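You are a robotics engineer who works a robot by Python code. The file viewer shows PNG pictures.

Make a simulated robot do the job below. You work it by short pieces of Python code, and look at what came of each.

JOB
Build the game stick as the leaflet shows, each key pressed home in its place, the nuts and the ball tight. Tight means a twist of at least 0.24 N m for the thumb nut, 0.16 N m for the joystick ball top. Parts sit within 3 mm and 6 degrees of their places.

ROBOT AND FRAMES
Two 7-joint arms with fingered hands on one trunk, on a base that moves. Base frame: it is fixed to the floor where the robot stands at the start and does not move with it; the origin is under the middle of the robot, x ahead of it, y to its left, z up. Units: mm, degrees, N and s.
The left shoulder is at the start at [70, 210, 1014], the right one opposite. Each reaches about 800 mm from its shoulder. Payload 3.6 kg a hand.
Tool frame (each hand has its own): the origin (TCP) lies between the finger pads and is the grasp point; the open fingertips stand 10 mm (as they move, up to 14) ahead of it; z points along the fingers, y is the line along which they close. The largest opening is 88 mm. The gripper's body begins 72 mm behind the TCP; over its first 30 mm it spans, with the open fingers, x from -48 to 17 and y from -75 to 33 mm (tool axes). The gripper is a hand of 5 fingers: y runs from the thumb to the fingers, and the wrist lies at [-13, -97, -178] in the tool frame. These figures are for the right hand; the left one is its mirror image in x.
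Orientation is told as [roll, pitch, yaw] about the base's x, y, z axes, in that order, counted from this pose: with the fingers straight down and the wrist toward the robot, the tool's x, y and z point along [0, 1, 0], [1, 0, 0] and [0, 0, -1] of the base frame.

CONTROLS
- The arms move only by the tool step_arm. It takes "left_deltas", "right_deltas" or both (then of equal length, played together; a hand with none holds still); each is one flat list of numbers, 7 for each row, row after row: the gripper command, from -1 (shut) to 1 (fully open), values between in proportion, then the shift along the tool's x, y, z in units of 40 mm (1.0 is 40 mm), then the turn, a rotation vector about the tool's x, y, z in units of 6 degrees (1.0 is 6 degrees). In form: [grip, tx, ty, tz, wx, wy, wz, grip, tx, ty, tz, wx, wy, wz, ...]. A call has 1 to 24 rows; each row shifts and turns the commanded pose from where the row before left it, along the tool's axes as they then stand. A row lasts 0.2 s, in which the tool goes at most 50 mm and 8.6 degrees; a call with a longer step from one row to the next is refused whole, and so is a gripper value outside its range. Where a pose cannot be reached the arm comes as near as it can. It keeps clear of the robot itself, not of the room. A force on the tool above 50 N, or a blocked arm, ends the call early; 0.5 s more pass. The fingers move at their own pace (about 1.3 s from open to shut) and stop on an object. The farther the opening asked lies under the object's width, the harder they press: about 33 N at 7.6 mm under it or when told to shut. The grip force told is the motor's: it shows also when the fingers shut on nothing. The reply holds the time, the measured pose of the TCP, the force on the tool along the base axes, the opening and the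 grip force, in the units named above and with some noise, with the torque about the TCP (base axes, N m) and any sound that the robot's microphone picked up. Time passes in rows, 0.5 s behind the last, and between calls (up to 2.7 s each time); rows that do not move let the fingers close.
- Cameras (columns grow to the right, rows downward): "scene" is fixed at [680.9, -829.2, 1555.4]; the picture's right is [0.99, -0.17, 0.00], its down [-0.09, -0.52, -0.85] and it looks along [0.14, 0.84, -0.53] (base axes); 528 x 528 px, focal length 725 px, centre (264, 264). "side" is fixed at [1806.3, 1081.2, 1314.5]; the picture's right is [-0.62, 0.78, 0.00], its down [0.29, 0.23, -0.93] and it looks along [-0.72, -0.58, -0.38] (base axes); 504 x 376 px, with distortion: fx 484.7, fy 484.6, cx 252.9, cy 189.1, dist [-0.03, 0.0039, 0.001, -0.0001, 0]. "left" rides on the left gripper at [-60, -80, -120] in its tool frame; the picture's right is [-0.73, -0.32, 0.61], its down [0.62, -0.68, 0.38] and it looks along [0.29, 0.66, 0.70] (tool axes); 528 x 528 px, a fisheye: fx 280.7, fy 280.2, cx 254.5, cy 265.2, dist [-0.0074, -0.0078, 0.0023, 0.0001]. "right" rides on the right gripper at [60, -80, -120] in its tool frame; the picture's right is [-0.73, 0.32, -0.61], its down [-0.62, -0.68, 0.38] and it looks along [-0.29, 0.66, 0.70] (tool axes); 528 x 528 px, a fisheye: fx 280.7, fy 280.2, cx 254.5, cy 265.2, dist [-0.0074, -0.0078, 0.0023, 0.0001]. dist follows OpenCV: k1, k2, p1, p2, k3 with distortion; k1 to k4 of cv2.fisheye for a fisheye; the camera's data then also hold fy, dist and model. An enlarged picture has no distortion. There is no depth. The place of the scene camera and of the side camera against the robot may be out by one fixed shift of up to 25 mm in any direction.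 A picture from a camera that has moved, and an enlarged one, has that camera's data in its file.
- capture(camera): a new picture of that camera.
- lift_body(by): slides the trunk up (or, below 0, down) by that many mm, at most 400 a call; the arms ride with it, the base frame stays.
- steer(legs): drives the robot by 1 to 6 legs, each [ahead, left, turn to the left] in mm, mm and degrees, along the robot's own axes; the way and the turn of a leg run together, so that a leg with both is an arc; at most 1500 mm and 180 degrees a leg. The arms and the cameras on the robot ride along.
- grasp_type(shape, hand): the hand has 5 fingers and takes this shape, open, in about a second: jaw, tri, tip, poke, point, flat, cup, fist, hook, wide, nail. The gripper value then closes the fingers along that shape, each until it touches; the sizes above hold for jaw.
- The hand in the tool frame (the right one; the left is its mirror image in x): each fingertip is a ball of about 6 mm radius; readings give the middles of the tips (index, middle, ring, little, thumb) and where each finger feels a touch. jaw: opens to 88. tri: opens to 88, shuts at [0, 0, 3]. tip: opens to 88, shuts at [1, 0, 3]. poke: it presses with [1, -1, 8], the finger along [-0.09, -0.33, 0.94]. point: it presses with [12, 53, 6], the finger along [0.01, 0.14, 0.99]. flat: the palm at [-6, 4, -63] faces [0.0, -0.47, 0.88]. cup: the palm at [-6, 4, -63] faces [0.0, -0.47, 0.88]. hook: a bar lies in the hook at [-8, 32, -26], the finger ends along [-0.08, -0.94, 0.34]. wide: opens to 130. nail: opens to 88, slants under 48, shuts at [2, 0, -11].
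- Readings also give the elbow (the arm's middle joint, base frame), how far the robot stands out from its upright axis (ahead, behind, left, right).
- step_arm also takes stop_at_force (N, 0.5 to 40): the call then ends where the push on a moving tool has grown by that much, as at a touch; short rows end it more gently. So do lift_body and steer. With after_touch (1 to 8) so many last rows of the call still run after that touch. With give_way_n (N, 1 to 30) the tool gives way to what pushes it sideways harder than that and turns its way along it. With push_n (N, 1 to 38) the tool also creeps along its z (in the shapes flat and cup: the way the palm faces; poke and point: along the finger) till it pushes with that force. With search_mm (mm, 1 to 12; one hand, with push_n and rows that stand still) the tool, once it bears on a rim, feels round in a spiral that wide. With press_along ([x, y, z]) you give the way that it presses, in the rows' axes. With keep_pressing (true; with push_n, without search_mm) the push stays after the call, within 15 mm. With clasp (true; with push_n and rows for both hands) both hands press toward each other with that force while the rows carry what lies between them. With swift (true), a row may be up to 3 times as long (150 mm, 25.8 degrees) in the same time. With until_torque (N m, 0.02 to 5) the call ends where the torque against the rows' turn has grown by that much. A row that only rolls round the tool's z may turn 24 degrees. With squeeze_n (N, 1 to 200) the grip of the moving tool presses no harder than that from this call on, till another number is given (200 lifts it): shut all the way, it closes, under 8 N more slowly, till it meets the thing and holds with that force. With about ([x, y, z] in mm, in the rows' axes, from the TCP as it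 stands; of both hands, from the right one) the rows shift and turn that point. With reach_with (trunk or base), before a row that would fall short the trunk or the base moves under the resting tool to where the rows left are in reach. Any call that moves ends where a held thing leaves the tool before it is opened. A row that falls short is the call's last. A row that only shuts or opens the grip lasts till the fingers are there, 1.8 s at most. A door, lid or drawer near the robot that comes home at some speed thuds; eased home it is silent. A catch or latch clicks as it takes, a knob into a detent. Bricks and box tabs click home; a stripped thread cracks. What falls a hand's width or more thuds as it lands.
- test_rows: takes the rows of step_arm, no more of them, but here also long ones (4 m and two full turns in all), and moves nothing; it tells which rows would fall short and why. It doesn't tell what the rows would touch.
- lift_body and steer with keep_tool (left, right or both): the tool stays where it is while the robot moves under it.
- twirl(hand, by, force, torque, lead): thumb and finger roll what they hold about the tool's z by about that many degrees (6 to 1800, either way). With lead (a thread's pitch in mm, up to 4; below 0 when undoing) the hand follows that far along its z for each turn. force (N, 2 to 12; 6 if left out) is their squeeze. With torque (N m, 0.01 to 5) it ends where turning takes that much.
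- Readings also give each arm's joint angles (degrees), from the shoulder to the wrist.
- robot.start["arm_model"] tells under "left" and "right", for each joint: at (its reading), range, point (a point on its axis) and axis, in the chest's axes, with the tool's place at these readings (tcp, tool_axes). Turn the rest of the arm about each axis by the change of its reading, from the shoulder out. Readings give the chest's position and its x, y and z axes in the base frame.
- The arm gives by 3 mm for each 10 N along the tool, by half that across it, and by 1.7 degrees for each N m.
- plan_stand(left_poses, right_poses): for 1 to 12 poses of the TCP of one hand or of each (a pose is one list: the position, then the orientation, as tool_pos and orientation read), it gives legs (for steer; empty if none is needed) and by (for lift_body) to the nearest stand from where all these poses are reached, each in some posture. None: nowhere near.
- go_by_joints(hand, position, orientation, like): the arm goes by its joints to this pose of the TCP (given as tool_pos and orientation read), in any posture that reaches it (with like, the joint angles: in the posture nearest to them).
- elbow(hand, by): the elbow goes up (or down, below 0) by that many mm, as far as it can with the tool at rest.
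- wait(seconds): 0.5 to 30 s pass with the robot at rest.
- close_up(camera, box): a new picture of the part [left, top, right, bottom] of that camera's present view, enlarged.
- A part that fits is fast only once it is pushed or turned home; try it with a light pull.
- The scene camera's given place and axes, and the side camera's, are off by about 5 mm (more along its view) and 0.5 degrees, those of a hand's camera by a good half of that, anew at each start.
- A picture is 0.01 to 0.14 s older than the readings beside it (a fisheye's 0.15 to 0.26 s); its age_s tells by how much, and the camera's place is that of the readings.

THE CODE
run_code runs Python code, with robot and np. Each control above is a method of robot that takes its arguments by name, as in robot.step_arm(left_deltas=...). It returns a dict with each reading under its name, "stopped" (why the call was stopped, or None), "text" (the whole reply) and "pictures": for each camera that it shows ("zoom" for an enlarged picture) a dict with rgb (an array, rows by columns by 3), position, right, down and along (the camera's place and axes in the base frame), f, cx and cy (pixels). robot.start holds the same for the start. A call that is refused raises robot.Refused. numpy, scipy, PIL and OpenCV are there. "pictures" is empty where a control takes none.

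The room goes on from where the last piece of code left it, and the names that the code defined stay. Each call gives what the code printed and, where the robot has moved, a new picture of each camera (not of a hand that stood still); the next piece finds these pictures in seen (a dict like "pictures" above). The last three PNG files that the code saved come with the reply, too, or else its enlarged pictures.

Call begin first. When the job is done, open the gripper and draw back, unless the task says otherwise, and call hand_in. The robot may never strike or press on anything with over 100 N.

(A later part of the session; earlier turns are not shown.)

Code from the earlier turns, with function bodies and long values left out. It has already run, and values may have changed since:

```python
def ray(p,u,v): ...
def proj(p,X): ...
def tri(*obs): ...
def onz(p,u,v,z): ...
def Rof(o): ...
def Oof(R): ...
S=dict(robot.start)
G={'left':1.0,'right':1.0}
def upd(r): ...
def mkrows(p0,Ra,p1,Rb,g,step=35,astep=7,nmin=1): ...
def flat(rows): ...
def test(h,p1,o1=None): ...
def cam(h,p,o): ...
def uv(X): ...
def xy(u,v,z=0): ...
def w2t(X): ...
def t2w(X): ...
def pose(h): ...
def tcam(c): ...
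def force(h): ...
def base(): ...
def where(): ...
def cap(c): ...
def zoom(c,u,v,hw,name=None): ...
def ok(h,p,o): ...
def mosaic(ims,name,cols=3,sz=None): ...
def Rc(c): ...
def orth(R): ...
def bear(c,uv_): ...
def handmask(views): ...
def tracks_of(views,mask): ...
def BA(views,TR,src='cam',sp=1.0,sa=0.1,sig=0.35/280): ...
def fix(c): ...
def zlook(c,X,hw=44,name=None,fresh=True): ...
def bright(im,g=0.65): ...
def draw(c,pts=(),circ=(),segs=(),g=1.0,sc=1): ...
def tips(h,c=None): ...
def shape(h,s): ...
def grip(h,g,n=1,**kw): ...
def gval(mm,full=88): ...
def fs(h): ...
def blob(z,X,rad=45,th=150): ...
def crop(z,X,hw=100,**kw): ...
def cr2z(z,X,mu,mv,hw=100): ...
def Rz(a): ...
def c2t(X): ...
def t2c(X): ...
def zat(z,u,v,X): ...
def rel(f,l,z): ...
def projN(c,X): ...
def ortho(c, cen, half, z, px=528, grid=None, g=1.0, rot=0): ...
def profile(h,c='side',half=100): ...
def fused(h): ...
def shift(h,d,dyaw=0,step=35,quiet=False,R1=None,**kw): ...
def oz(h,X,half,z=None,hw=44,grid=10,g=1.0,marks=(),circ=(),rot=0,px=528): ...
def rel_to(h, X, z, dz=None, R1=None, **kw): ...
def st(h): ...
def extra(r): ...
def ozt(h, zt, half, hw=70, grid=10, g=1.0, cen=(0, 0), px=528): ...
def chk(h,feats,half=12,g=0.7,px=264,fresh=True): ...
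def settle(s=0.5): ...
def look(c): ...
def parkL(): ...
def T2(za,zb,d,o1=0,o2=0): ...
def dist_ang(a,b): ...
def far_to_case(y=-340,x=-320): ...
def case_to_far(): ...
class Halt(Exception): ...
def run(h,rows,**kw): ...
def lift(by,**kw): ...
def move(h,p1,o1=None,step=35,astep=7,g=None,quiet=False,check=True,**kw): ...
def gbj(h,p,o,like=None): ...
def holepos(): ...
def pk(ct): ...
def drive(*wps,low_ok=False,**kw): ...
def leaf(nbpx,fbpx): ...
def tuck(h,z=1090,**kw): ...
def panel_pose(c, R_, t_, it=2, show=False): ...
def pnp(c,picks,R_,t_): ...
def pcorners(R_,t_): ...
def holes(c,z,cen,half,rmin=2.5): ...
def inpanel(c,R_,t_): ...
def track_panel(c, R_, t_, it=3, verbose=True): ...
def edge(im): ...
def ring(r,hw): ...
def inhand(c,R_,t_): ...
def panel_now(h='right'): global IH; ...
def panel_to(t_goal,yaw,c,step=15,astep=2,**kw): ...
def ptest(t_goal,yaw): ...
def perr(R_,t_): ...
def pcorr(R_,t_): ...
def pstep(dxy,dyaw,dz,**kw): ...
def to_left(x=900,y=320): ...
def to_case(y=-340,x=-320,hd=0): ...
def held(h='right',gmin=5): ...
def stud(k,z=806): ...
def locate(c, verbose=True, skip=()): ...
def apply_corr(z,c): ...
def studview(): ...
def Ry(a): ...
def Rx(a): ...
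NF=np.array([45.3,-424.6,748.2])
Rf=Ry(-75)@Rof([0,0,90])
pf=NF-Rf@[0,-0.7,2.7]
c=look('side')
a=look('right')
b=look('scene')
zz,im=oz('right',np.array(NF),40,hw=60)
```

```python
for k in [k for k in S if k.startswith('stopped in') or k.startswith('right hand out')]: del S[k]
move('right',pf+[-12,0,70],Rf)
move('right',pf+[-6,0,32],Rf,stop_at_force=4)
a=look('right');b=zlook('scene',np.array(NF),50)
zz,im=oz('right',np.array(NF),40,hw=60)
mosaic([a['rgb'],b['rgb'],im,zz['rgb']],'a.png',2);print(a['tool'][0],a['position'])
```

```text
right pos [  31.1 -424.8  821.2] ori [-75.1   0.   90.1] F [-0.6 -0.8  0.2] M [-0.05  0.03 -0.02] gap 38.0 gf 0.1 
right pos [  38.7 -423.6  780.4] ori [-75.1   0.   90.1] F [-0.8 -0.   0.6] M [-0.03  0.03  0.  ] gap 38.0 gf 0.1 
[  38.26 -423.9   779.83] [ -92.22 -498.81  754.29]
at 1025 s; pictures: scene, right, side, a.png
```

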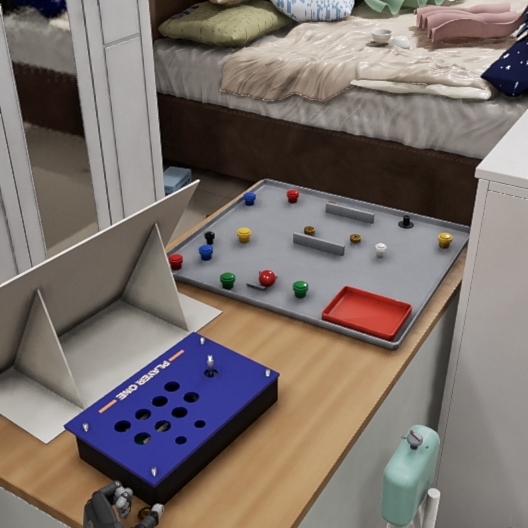

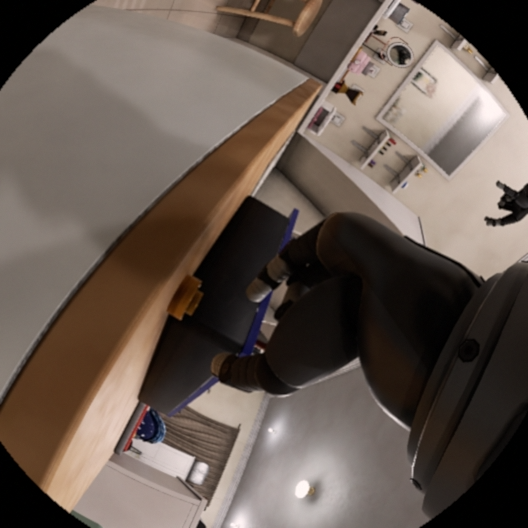

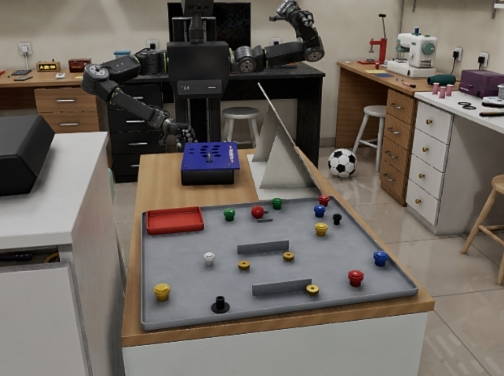

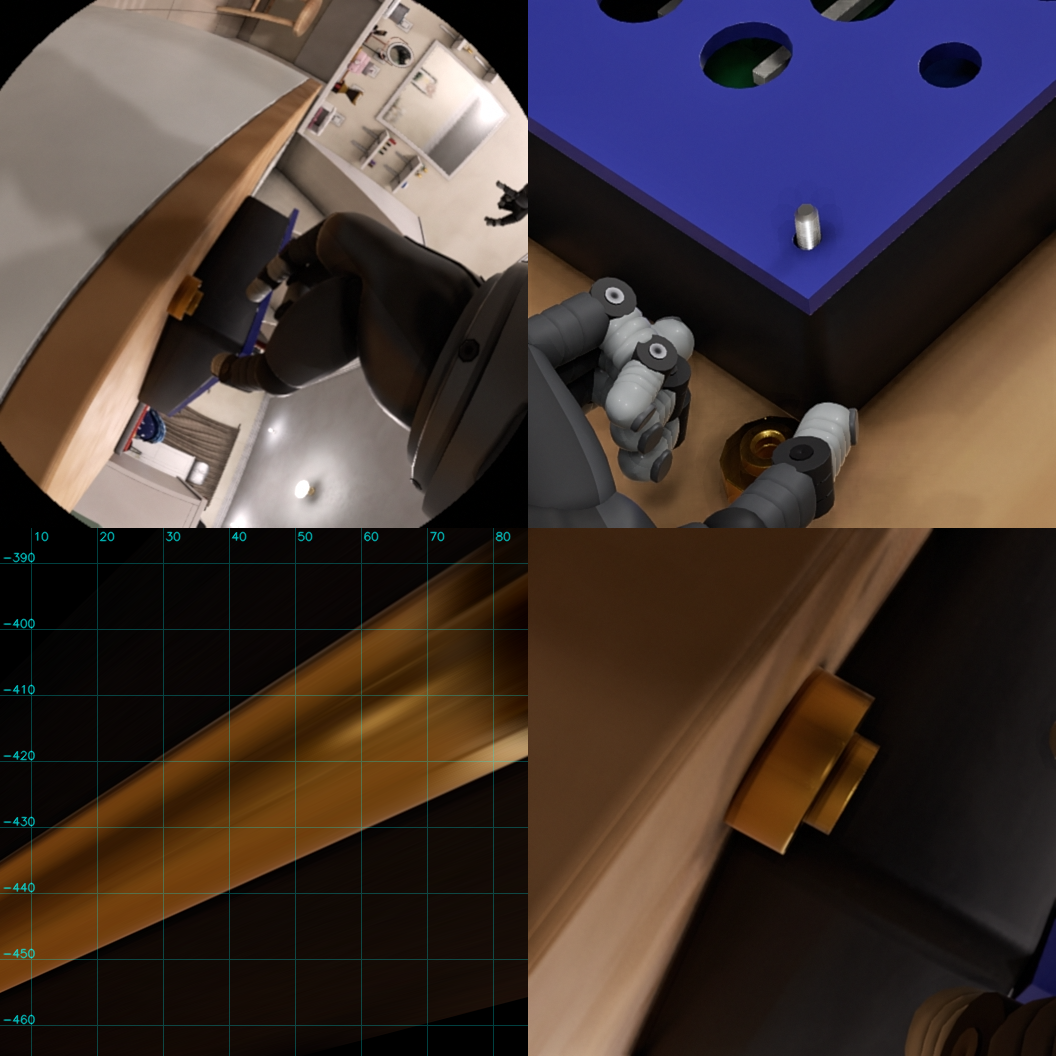

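```python
for uv in [(822-528,666-528),(725-528,823-528),(874-528,698-528),(783-528,853-528),(879-528,745-528),(829-528,834-528)]:
    o,d=ray(zz,*uv) if isinstance(ray(zz,*uv),tuple) else (zz['position'],ray(zz,*uv))
    u=np.array(NF[:2])-o[:2];L=np.linalg.norm(u);u/=L;t=L/(d[:2]@u);X=o+t*d
    print(uv,X.round(1),'lat',np.cross(u,X[:2]-NF[:2]).round(1))
move('right',pf+[0,0,14],Rf,stop_at_force=3)
r=move('right',pf+[0,0,-3],Rf,step=2,stop_at_force=2.5);print(r['stopped'],S['right_touch'])
a=look('right');b=zlook('scene',np.array(NF),40)
zz=zlook('right',np.array(NF),50)
mosaic([a['rgb'],b['rgb'],zz['rgb']],'a.png',2);print(a['tool'][0],a['position'])
```

```text
(294, 138) [  38.9 -412.8  741. ] lat 13.4
(197, 295) [  50.7 -434.6  740.9] lat -11.4
(346, 170) [  39.1 -413.1  749.5] lat 13.1
(255, 325) [  50.6 -434.5  749.7] lat -11.2
(351, 217) [  41.6 -417.8  753.4] lat 7.7
(301, 306) [  48.2 -430.   753.7] lat -6.1
right pos [  40.1 -424.6  762.7] ori [-75.    0.1  89.4] F [-0.1  0.6 -0.1] M [-0.03  0.02  0.03] gap 38.0 gf 0.2 
right pos [  44.4 -423.5  746.4] ori [-74.9   0.   90. ] F [-0.1  0.4  1.2] M [-0.01  0.01  0.02] gap 38.0 gf 0.0 
None [[5.1, 24.4, 5.6], None, None, None, [5.0, -26.2, 4.9]]
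[  44.56 -423.39  745.95] [ -85.95 -498.3   720.59]
at 1029 s; pictures: scene, right, side, a.png
```

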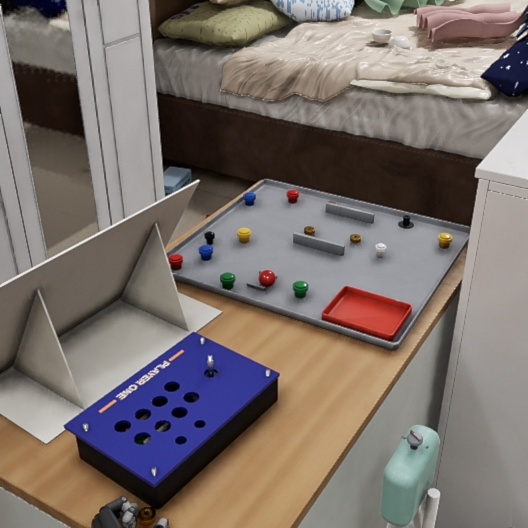

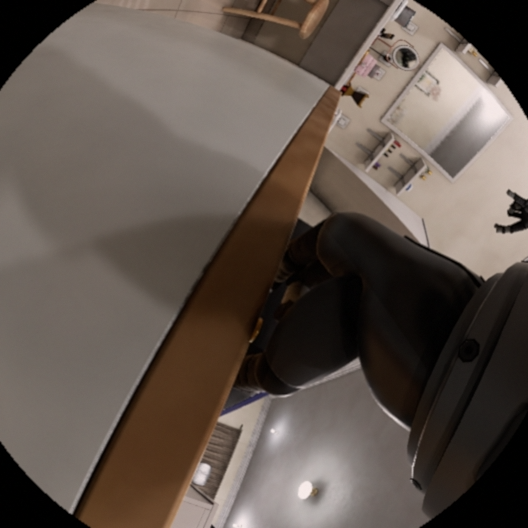

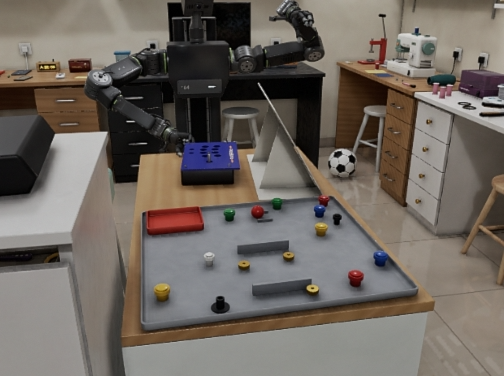

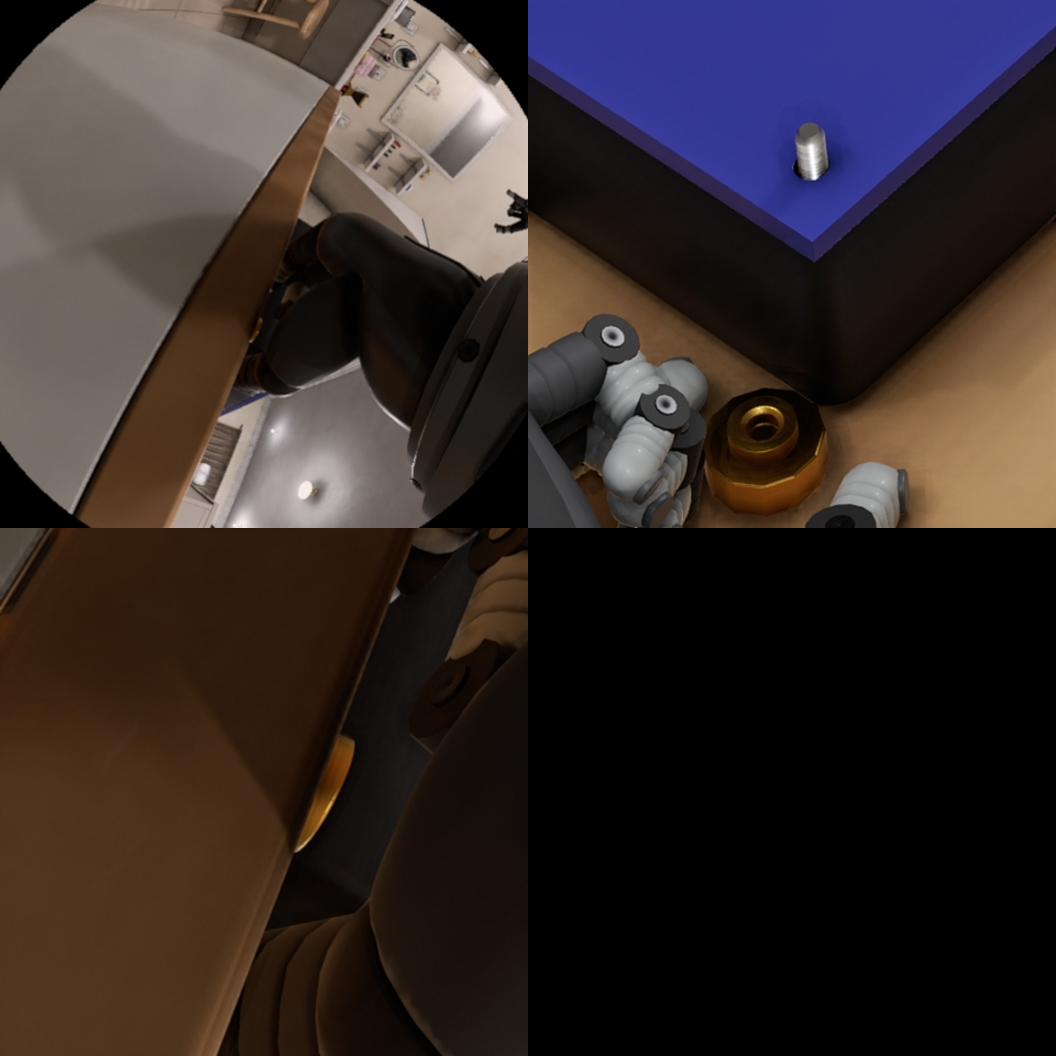

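```python
shift('right',[-2.6,0,0.6])
grip('right',-1,squeeze_n=6);st('right');print(S['right_touch'],S['right_fingertips'])
b=zlook('scene',np.array(NF),40)
shift('right',[-4,0,35],step=8)
print(S['right_touch'])
a=look('right');p,R=a['tool']
zz=zlook('right',p,40);b2=zlook('scene',p,40)
mosaic([a['rgb'],b['rgb'],zz['rgb'],b2['rgb']],'a.png',2)
```

```text
right pos [  42.6 -424.6  745.8] ori [-74.9   0.   90. ] F [-0.5  0.7  0.6] M [-0.02 -0.01 -0.02] gap 38.3 gf 0.2 
right pos [  42.6 -424.6  745.8] ori [-74.9   0.   90. ] F [-0.7  0.6  0.9] M [-0.01  0.01 -0.02] gap 20.5 gf 2.2 
[[1.3, 12.7, 2.9], None, None, None, [0.3, -13.9, 3.9]] [[-0.2, 16.0, 3.5], [-6.4, -2.9, -39.2], [-20.8, -5.5, -46.4], [-31.4, -6.7, -51.7], [-1.0, -17.4, 3.0]]
right pos [  37.8 -423.7  781.5] ori [-74.9   0.   90. ] F [ 0.4 -0.6 -0.4] M [ 0.   -0.04 -0.03] gap 17.2 gf 2.8 
[[1.7, 10.7, 4.5], None, None, None, [0.4, -12.5, 3.2]]
at 1033 s; pictures: scene, right, side, a.png
```

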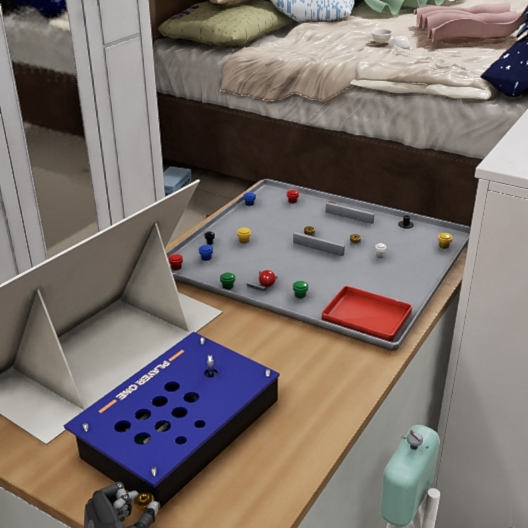

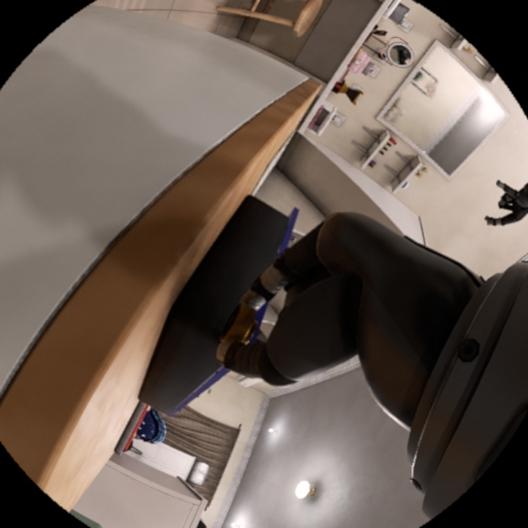

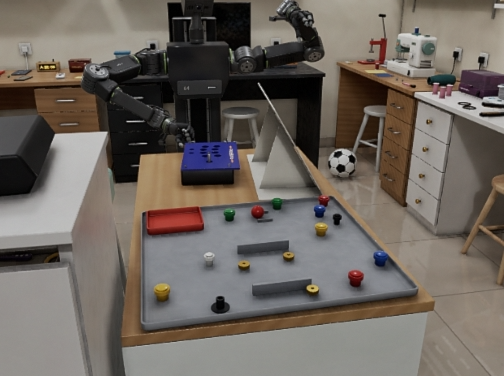

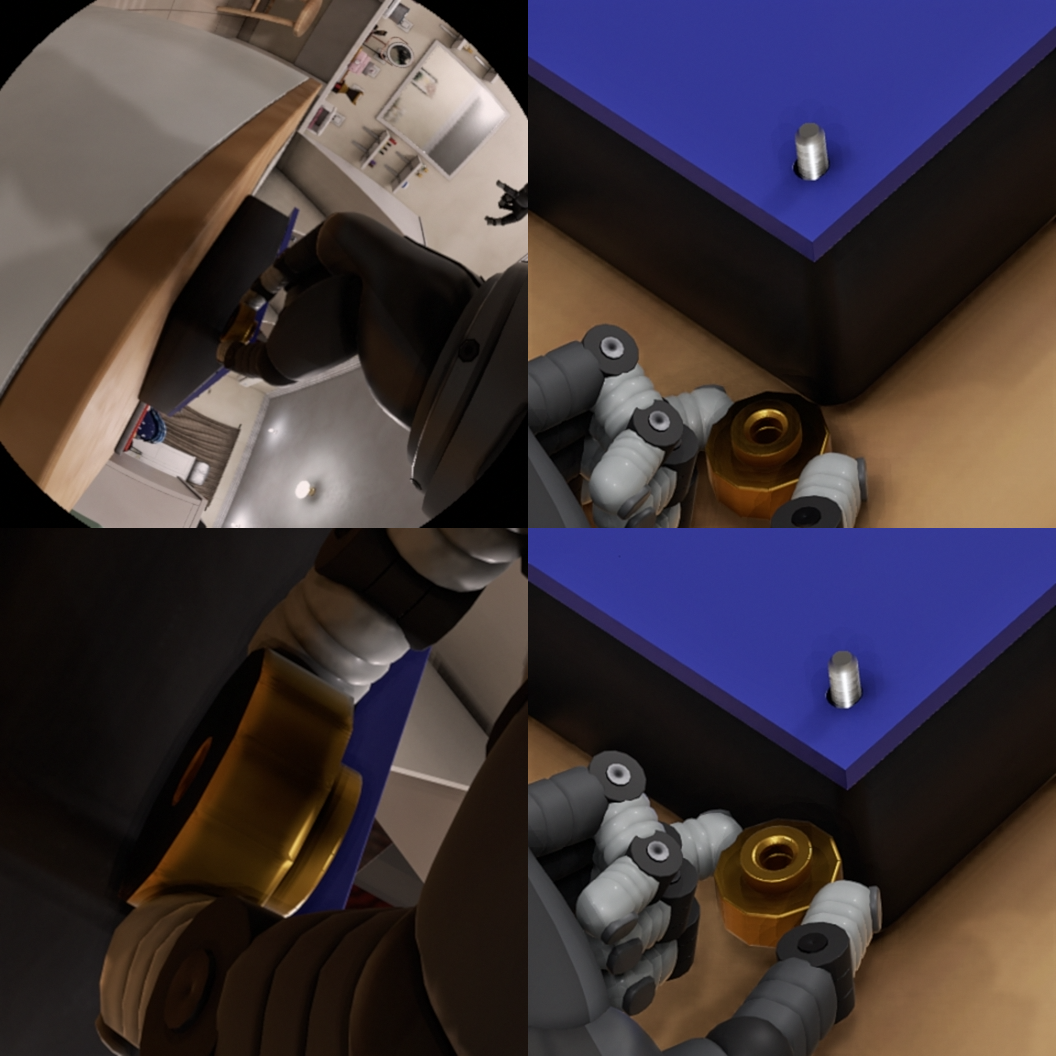

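```python
sc=look('scene');sd=look('side')
print('mint thing',tri([(sc,415,437),(sd,110,180)]) if False else '')
move('right',[36,-440,880],Rf,step=20)
move('right',[110,-480,880],Ry(-35)@Rof([0,0,70]),step=20,astep=5)
move('right',[150,-490,870],[0,0,10],step=20,astep=5)
def lean(yaw,a): return Rz(yaw)@Rx(a)@Rof([0,0,0])
for yaw in (0,-20,-30,-45):
    R=lean(yaw,60);P=np.array([170,-490,762.])
    print(yaw,R[:,2].round(2),(R@[-0.966,0,-0.259]).round(2),(P+R@[-13,-97,-178]).round(),(P+R@[60,-80,-120]).round(),test('right',P,R)[:150])
a=look('right');p,R=a['tool']
zz=zlook('right',p,40)
mosaic([a['rgb'],zz['rgb']],'a.png',2)
```

```text
mint thing 
right pos [  35.6 -440.1  879.2] ori [-74.9   0.   90. ] F [-0.3 -0.3 -0.9] M [ 0.05 -0.01  0.01] gap 17.2 gf 2.9 
right pos [ 111.  -480.3  880.4] ori [-33.2 -11.5  73.8] F [-0.4  0.8  0.3] M [-0.   -0.03 -0.01] gap 18.8 gf 3.7 
Traceback (most recent call last):
  File "code129", line 5, in <module>
    move('right',[150,-490,870],[0,0,10],step=20,astep=5)
    ~~~~^^^^^^^^^^^^^^^^^^^^^^^^^^^^^^^^^^^^^^^^^^^^^^^^^
  File "code71", line 8, in move
    if not t.startswith('every row'): raise Halt(t.split('\n')[0])
                                      ^^^^^^^^^^^^^^^^^^^^^^^^^^^^
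Halt: right hand would fall short: row 6, 7, 8, 9 (row 6: joint 6, 7 at its end (1 is at the shoulder); short by 2.0 mm and 5.0 degrees; another posture of the arm reaches the last pose; with reach_with the robot looks for a place from which the rows are in reach)
at 1037 s; pictures: scene, right, side
```

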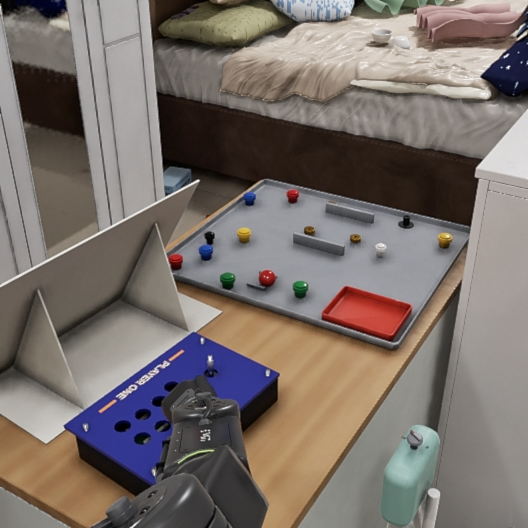

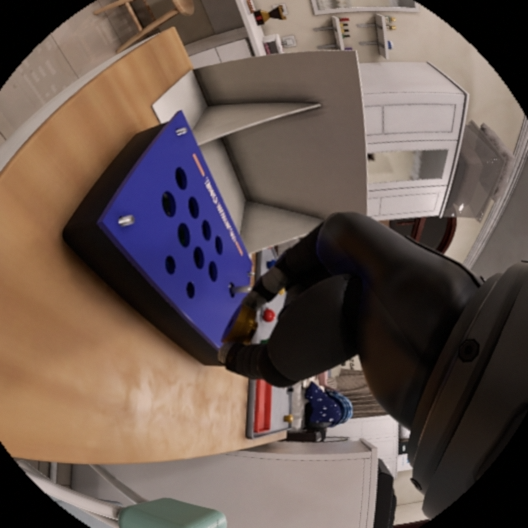

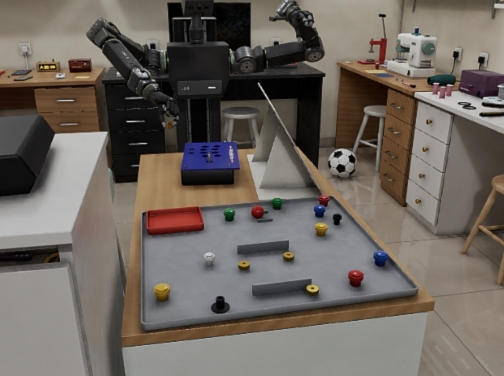

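```python
def lean(yaw,a): return Rz(yaw)@Rx(a)@Rof([0,0,0])
print(S['right_joint angles'],[ (j['range']) for j in robot.start['arm_model']['right']['joints']] if 'joints' in robot.start['arm_model']['right'] else robot.start['arm_model']['right'].keys())
for yaw in (0,-30,-45,-60,-75,-90):
    R=lean(yaw,60);P=np.array([150,-495,762.])
    print(yaw,R[:,2].round(2),(R@[-0.966,0,-0.259]).round(2),(P+R@[-13,-97,-178]).round(),test('right',P+[0,0,90],R)[:200])
for ro in (40,0,-30):
    print(ro,test('right',[130,-490,870],Ry(-40)@Rof([0,0,ro]))[:200])
```

```text
[127.8, 34.2, -147.0, 96.7, 28.2, 4.8, 51.2] dict_keys(['at', 'range', 'point', 'axis', 'slides', 'tcp', 'tool_axes'])
0 [ 0.    0.87 -0.5 ] [ 0.   -0.71 -0.71] [  53. -656.  840.] every row is in reach
right fingertips at the last pose, as now bent (base frame): [[770.0, -117.0, 852.0], [792.0, -161.0, 870.0], [800.0, -170.0, 860.0], [806.0, -177.0, 854.0], [749.0, -143.0, 851.
-30 [ 0.43  0.75 -0.5 ] [-0.35 -0.61 -0.71] [ -14. -586.  840.] every row is in reach
right fingertips at the last pose, as now bent (base frame): [[776.0, -123.0, 851.0], [773.0, -172.0, 869.0], [775.0, -184.0, 860.0], [777.0, -193.0, 854.0], [745.0, -134.0, 850.
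-45 [ 0.61  0.61 -0.5 ] [-0.5  -0.5  -0.71] [ -32. -540.  840.] every row is in reach
right fingertips at the last pose, as now bent (base frame): [[777.0, -127.0, 852.0], [762.0, -173.0, 869.0], [761.0, -185.0, 860.0], [760.0, -195.0, 854.0], [744.0, -129.0, 851.
-60 [ 0.75  0.43 -0.5 ] [-0.61 -0.35 -0.71] [ -38. -491.  840.] every row is in reach
right fingertips at the last pose, as now bent (base frame): [[778.0, -131.0, 851.0], [751.0, -171.0, 869.0], [747.0, -183.0, 860.0], [744.0, -192.0, 854.0], [745.0, -125.0, 851.
-75 [ 0.84  0.22 -0.5 ] [-0.68 -0.18 -0.71] [ -30. -443.  840.] every row is in reach
right fingertips at the last pose, as now bent (base frame): [[777.0, -135.0, 851.0], [740.0, -167.0, 869.0], [733.0, -177.0, 860.0], [728.0, -185.0, 854.0], [747.0, -121.0, 850.
-90 [ 0.87  0.   -0.5 ] [-0.71 -0.   -0.71] [ -11. -398.  840.] every row is in reach
right fingertips at the last pose, as now bent (base frame): [[775.0, -139.0, 851.0], [732.0, -161.0, 869.0], [722.0, -168.0, 860.0], [715.0, -175.0, 854.0], [750.0, -117.0, 850.
40 every row is in reach
right fingertips at the last pose, as now bent (base frame): [[745.0, -128.0, 876.0], [733.0, -167.0, 907.0], [743.0, -174.0, 916.0], [750.0, -179.0, 924.0], [749.0, -156.0, 860.
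0 every row is in reach
right fingertips at the last pose, as now bent (base frame): [[754.0, -132.0, 878.0], [730.0, -170.0, 903.0], [737.0, -184.0, 906.0], [742.0, -193.0, 910.0], [738.0, -152.0, 857.
-30 every row is in reach
right fingertips at the last pose, as now bent (base frame): [[759.0, -138.0, 877.0], [726.0, -170.0, 901.0], [728.0, -186.0, 900.0], [729.0, -197.0, 900.0], [732.0, -145.0, 858.
at 1037 s; pictures: scene, side
```

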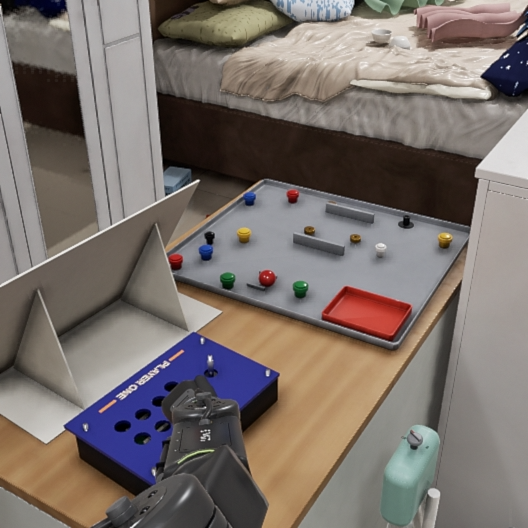

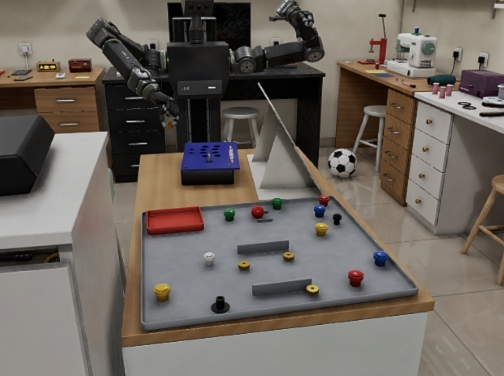

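```python
Rl=lean(-45,60)
move('right',[130,-490,870],Ry(-40)@Rof([0,0,0]),step=20,astep=5)
move('right',[140,-488,850],Rl,step=20,astep=5)
move('right',[140,-488,790],Rl,stop_at_force=4)
r=move('right',[140,-488,752],Rl,step=3,stop_at_force=2.5);print(r['stopped'],S['right_touch'])
a=look('right');p,R=a['tool']
zz=zlook('right',p,40);b=zlook('scene',p,45);c=zlook('side',p,20)
mosaic([a['rgb'],zz['rgb'],b['rgb'],c['rgb']],'a.png',2)
```

```text
right pos [ 129.8 -489.7  870.6] ori [ -0.1 -40.3  -0.2] F [0.2 0.2 0.2] M [-0.01 -0.01  0.  ] gap 18.4 gf 3.4 
right pos [ 140.6 -489.4  851. ] ori [ 59.9   0.2 -44.8] F [-1.  -0.7  0.3] M [-0.   -0.03  0.02] gap 18.0 gf 3.5 
right pos [ 140.  -486.7  790. ] ori [ 59.9   0.3 -45.2] F [0.5 0.3 0.5] M [ 0.   -0.05 -0.01] gap 18.0 gf 3.0 
right pos [ 138.8 -488.3  758.7] ori [ 60.1  -0.4 -45.3] F [-0.1 -0.3 -0.1] M [-0.04  0.03  0.02] gap 18.6 gf 4.3 STOP stopped in row 13 (right hand): the force on the tool changed by as much as was asked; the commanded pose now 
stopped in row 13 (right hand): the force on the tool changed by as much as was asked; the commanded pose now lies on the row's line, as far along as the tool got [[-0.2, 9.8, 3.2], None, None, [-41.9, 10.3, -35.2], [0.5, -12.7, 2.7]]
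at 1051 s; pictures: scene, right, side, a.png
```

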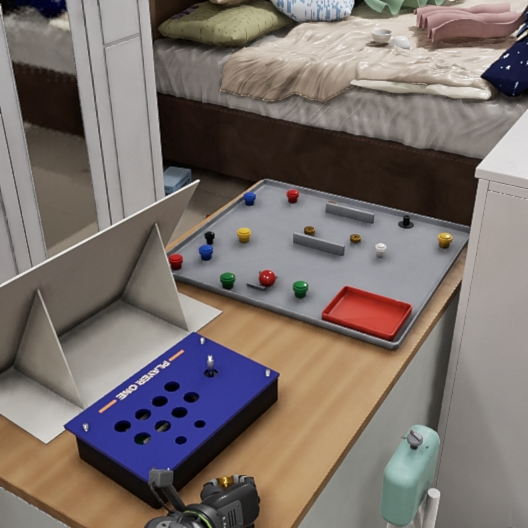

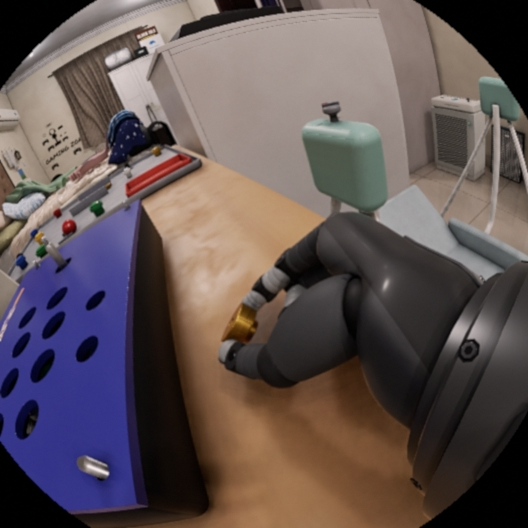

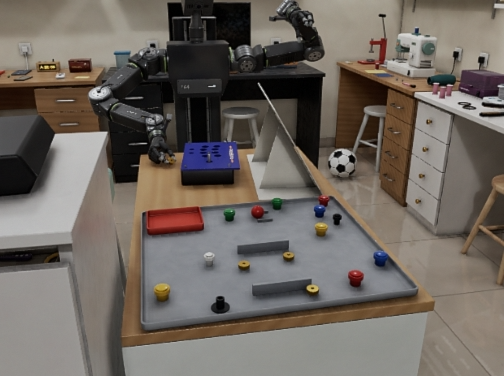

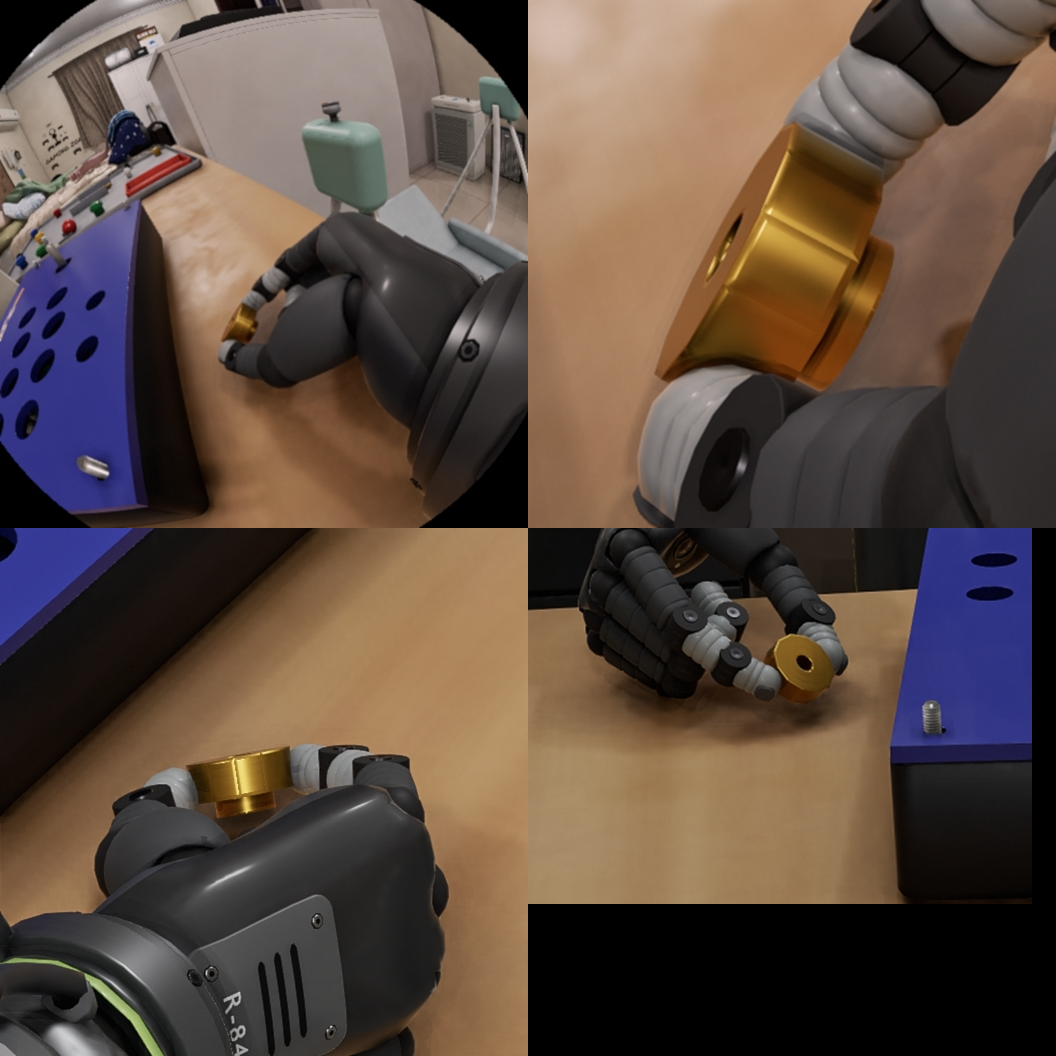

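```python
r=grip('right',gval(40));print(r['text'][-200:]);robot.wait(seconds=0.7)
c=zlook('side',p,20)
shift('right',[-20,-20,70],stop_at_force=4)
a=look('right')
zz=zlook('right',[140,-488,750],40);b=zlook('scene',[140,-488,750],45)
mosaic([a['rgb'],zz['rgb'],b['rgb'],c['rgb']],'a.png',2)
```

```text
ds out: [690.0, 267.0, 581.0, 469.0]
chest position: [204.0, -529.0, 1021.1]
chest axes: [[0.6637, 0.748, -0.002], [-0.748, 0.6637, -0.0008], [0.0007, 0.002, 1.0]]
stops so far: 4, the hardest at 60 N
right pos [ 119.2 -508.4  829.8] ori [ 60.1  -0.3 -44.9] F [-0.3 -1.  -0.2] M [-0.   -0.03  0.01] gap 38.9 gf 0.0
at 1057 s; pictures: scene, right, side, a.png
```

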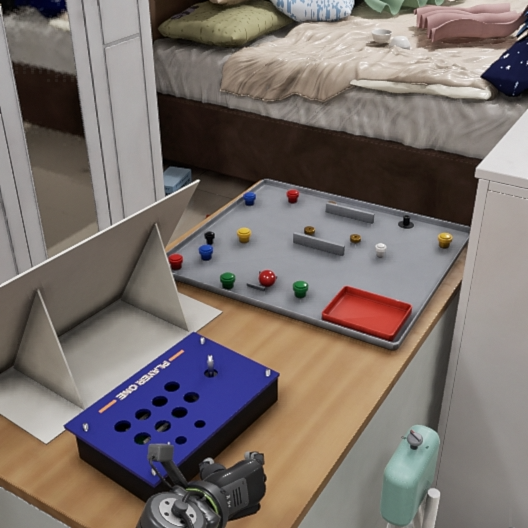

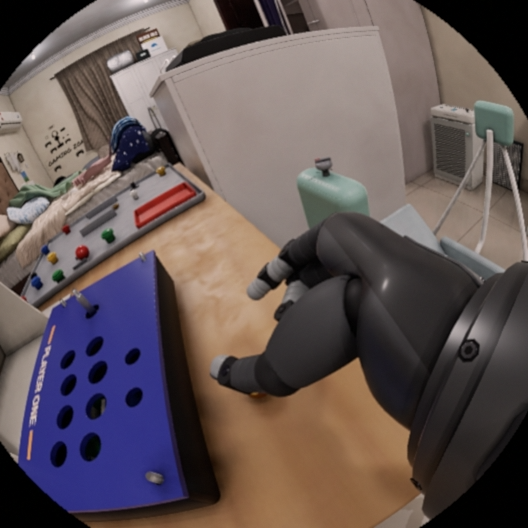

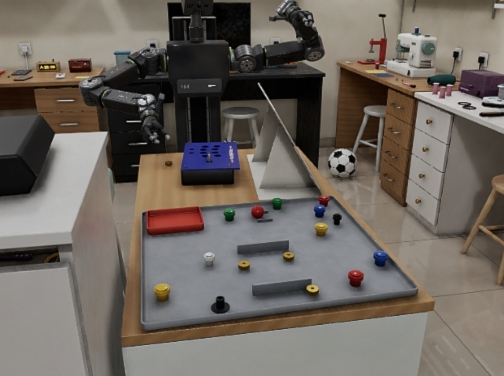

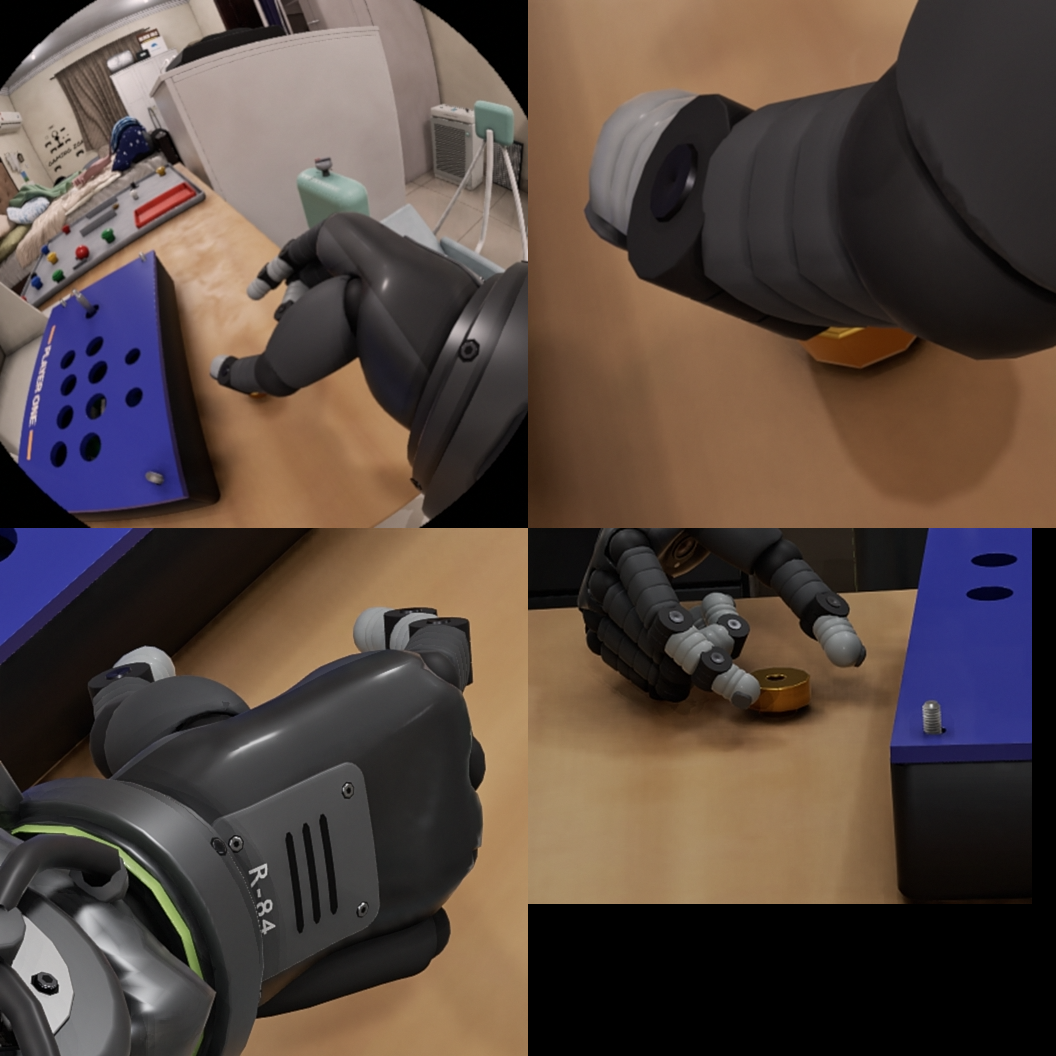

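```python
shift('right',[-60,0,100])
lift(128)
tuck('right');print(S['right_joint angles'])
st('left')
drive(('m',-320,-340));where()
print(test('right',[132,-495,860],[0,0,0]))
```

```text
right pos [  58.9 -509.5  928.3] ori [ 59.9  -0.2 -44.9] F [-0.2 -0.8  0.6] M [-0.01 -0.01  0.01] gap 38.9 gf 0.0 
chest 1148.2 None
right pos [ -53.4 -531.2 1090.7] ori [ 0.3 -0.2 -0.4] F [-0.3  0.1 -0.2] M [-0.   -0.01  0.03] gap 38.9 gf 0.1 
[116.6, 59.7, -95.9, 126.7, 76.5, -80.9, 68.5]
left pos [ -46.8   27.9 1289.5] ori [ -0.2 -40.3   9.8] F [-0.8 -0.2  0.5] M [ 0.01  0.02 -0.06] gap 85.6 gf 0.1 
base [-316. -340.] heading -0.7 chest z 1151.8 stop None
base [-316. -340.] heading -0.7 chest z 1151.8 stop None
every row is in reach
right fingertips at the last pose, as now bent (base frame): [[767.0, -123.0, 856.0], [753.0, -150.0, 900.0], [761.0, -161.0, 907.0], [768.0, -168.0, 912.0], [732.0, -163.0, 857.0]]
at 1066 s; pictures: scene, right, left, side
```

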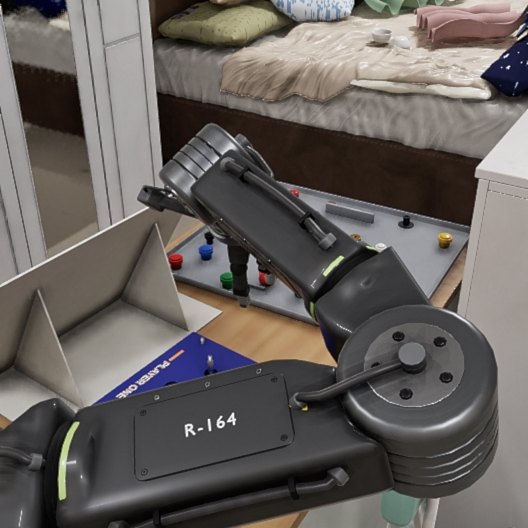

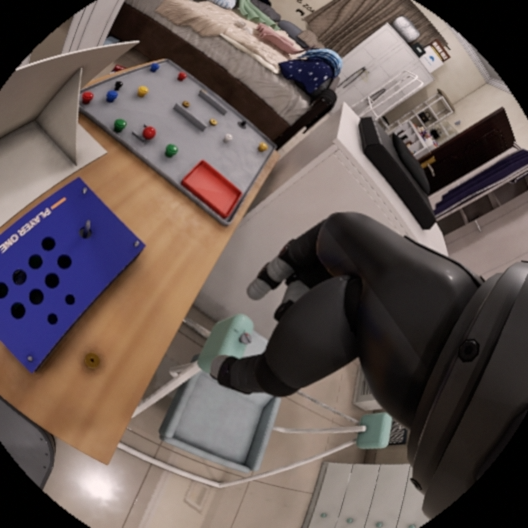

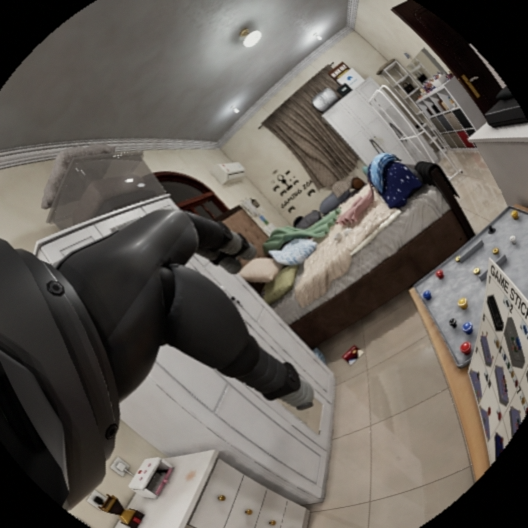

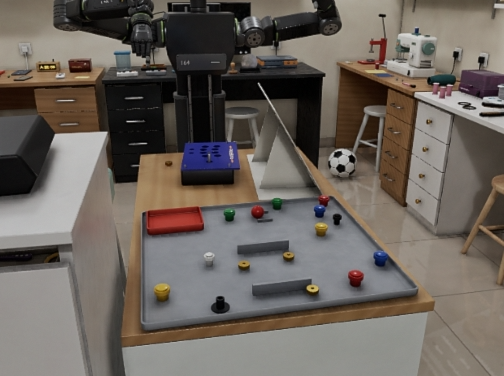

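```python
G['right']=gval(38)
move('right',[125,-500,800],[0,0,10])
zz,im=oz('right',np.array([130,-497,753.2]),30,hw=40,grid=5);print(zz['tool'][0],S['right_joint angles'])
mosaic([im,look('right')['rgb']],'a.png',2)
```

```text
right pos [ 125.4 -499.7  800.7] ori [ 0.1 -0.1  9.8] F [0.4 0.  0.4] M [-0.01 -0.01 -0.04] gap 37.1 gf 0.0 
[ 125.54 -500.    799.82] [80.6, 52.2, -116.3, 124.6, 23.2, -58.7, 88.4]
at 1069 s; pictures: scene, right, side, a.png
```

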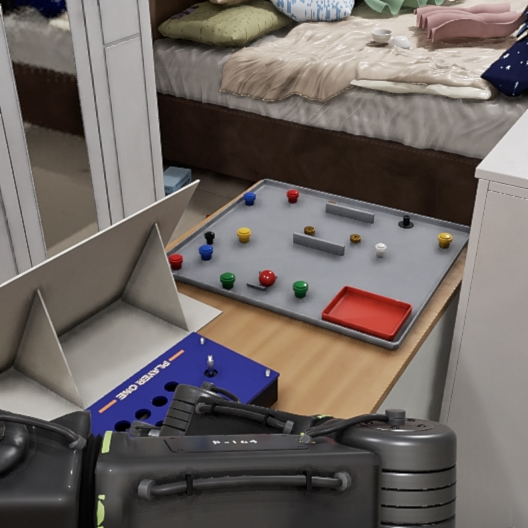

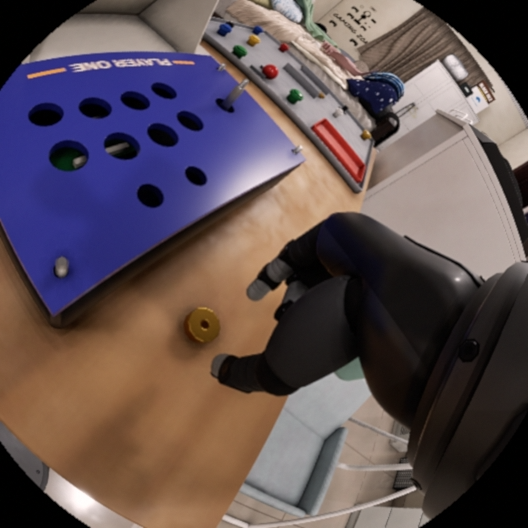

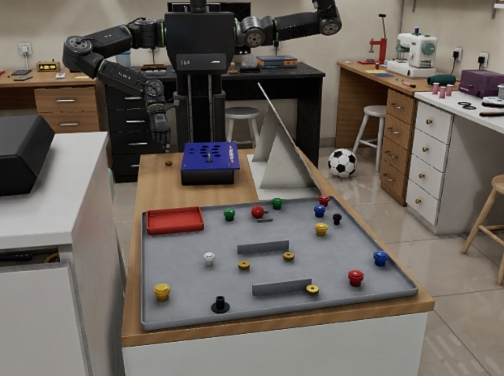

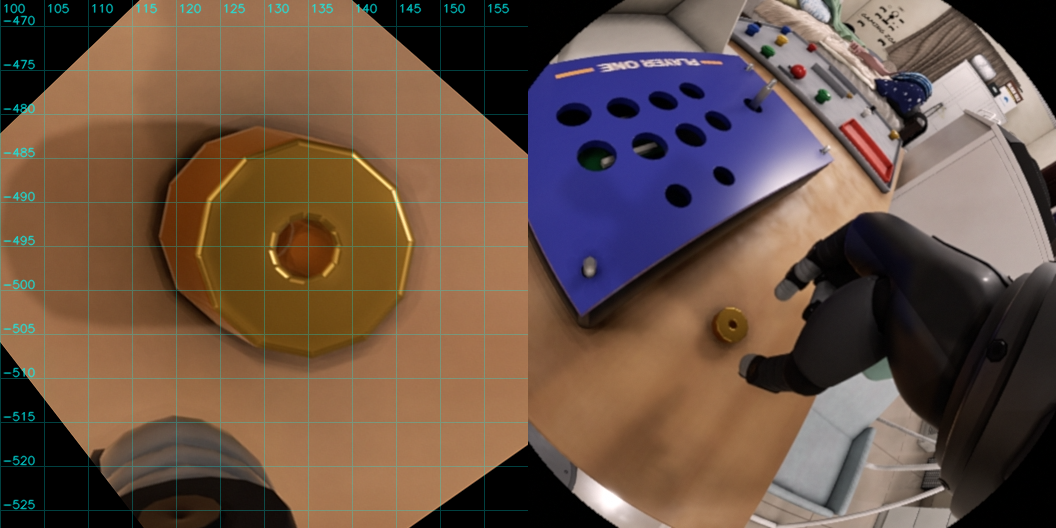

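```python
N1=np.array([134.6,-495.2,753.2])
rel_to('right',[N1[0]+0.5,N1[1]+0.2,765],zz,R1=[0,0,18])
zz,im=oz('right',N1,30,hw=40,grid=5);print(zz['tool'][0])
mosaic([im],'a.png',1)
```

```text
right pos [ 135.6 -494.2  765.7] ori [-0.2  0.3 17.9] F [-0.7 -0.6  0.6] M [-0.02  0.01 -0.01] gap 37.1 gf 0.0 
[ 135.41 -494.49  765.08]
at 1071 s; pictures: scene, right, side, a.png
```

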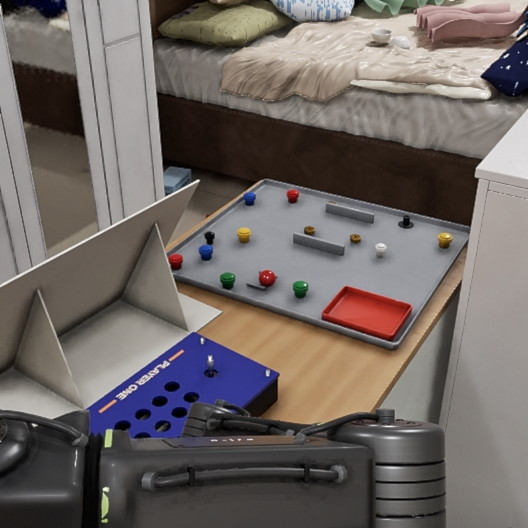

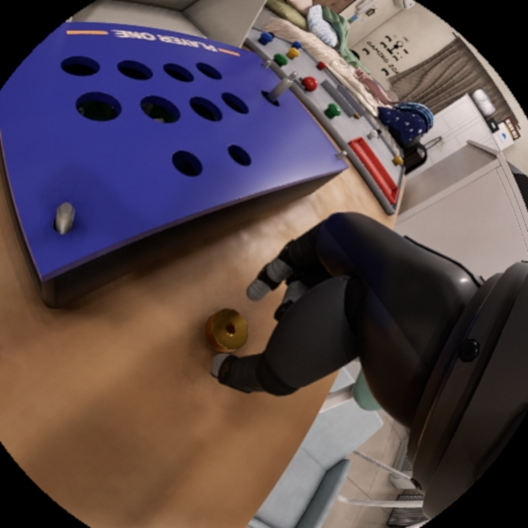

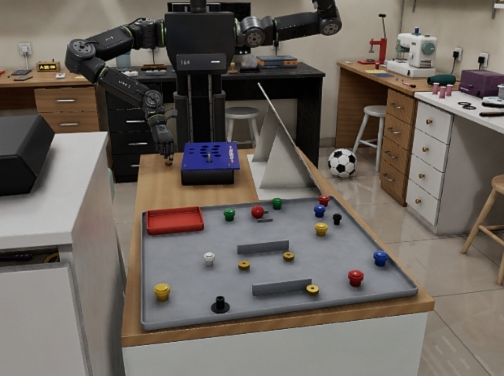

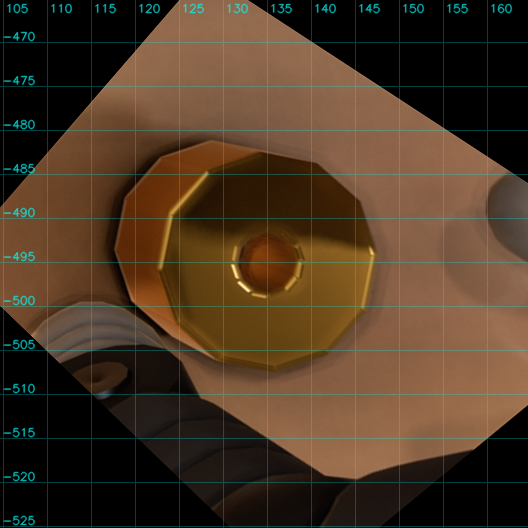

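```python
r=shift('right',[0,0,-18],step=2,stop_at_force=2);print(S['right_touch'])
z0=look('right')['tool'][0];print(z0)
shift('right',[0,0,2.0]);z1=look('right')['tool'][0];print(z1)
grip('right',-1,squeeze_n=6);robot.wait(seconds=0.6);st('right');print(S['right_touch'],S['right_fingertips'])
z2=look('right')['tool'][0];print(z2)
shift('right',[0,0,25],step=8);print(S['right_touch'])
zz,im=ozt('right',z2[2]-753.2,20,hw=30,grid=5)
b=zlook('side',pose('right')[0],12)
mosaic([im,zz['rgb'],b['rgb']],'a.png',2)
```

```text
right pos [ 135.6 -494.4  750.3] ori [-0.1  0.2 17.9] F [ 0.5 -0.1 -1.1] M [-0.   -0.01  0.04] gap 39.1 gf 0.0 STOP stopped in row 9 (right hand): the force on the tool changed by as much as was asked; the commanded pose now l
[None, None, None, [-42.1, 13.1, -35.1], None]
[ 135.32 -494.87  750.41]
right pos [ 134.8 -493.9  752.6] ori [ 0.   0.2 17.9] F [ 0.3 -0.8  0.7] M [-0.   -0.01  0.06] gap 37.1 gf 0.1 
[ 134.72 -495.05  752.49]
right pos [ 134.9 -494.   752.6] ori [ 0.   0.2 17.9] F [-0.2 -0.3  0.6] M [-0.01 -0.02 -0.01] gap 15.6 gf 5.6 
[[0.3, 9.1, 4.3], None, None, None, [-0.1, -14.7, 3.1]] [[1.3, 13.1, 3.9], [-7.4, -3.6, -46.2], [-21.5, -6.6, -50.2], [-30.4, -6.1, -55.8], [-0.2, -18.8, 2.8]]
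[ 134.72 -495.05  752.49]
right pos [ 136.8 -495.4  777.6] ori [ 0.   0.  17.8] F [ 1.1 -0.1  0. ] M [0. 0. 0.] gap 14.8 gf 5.8 
[[1.3, 9.0, 4.1], None, None, None, [1.0, -14.6, 2.7]]
at 1079 s; pictures: scene, right, side, a.png
```

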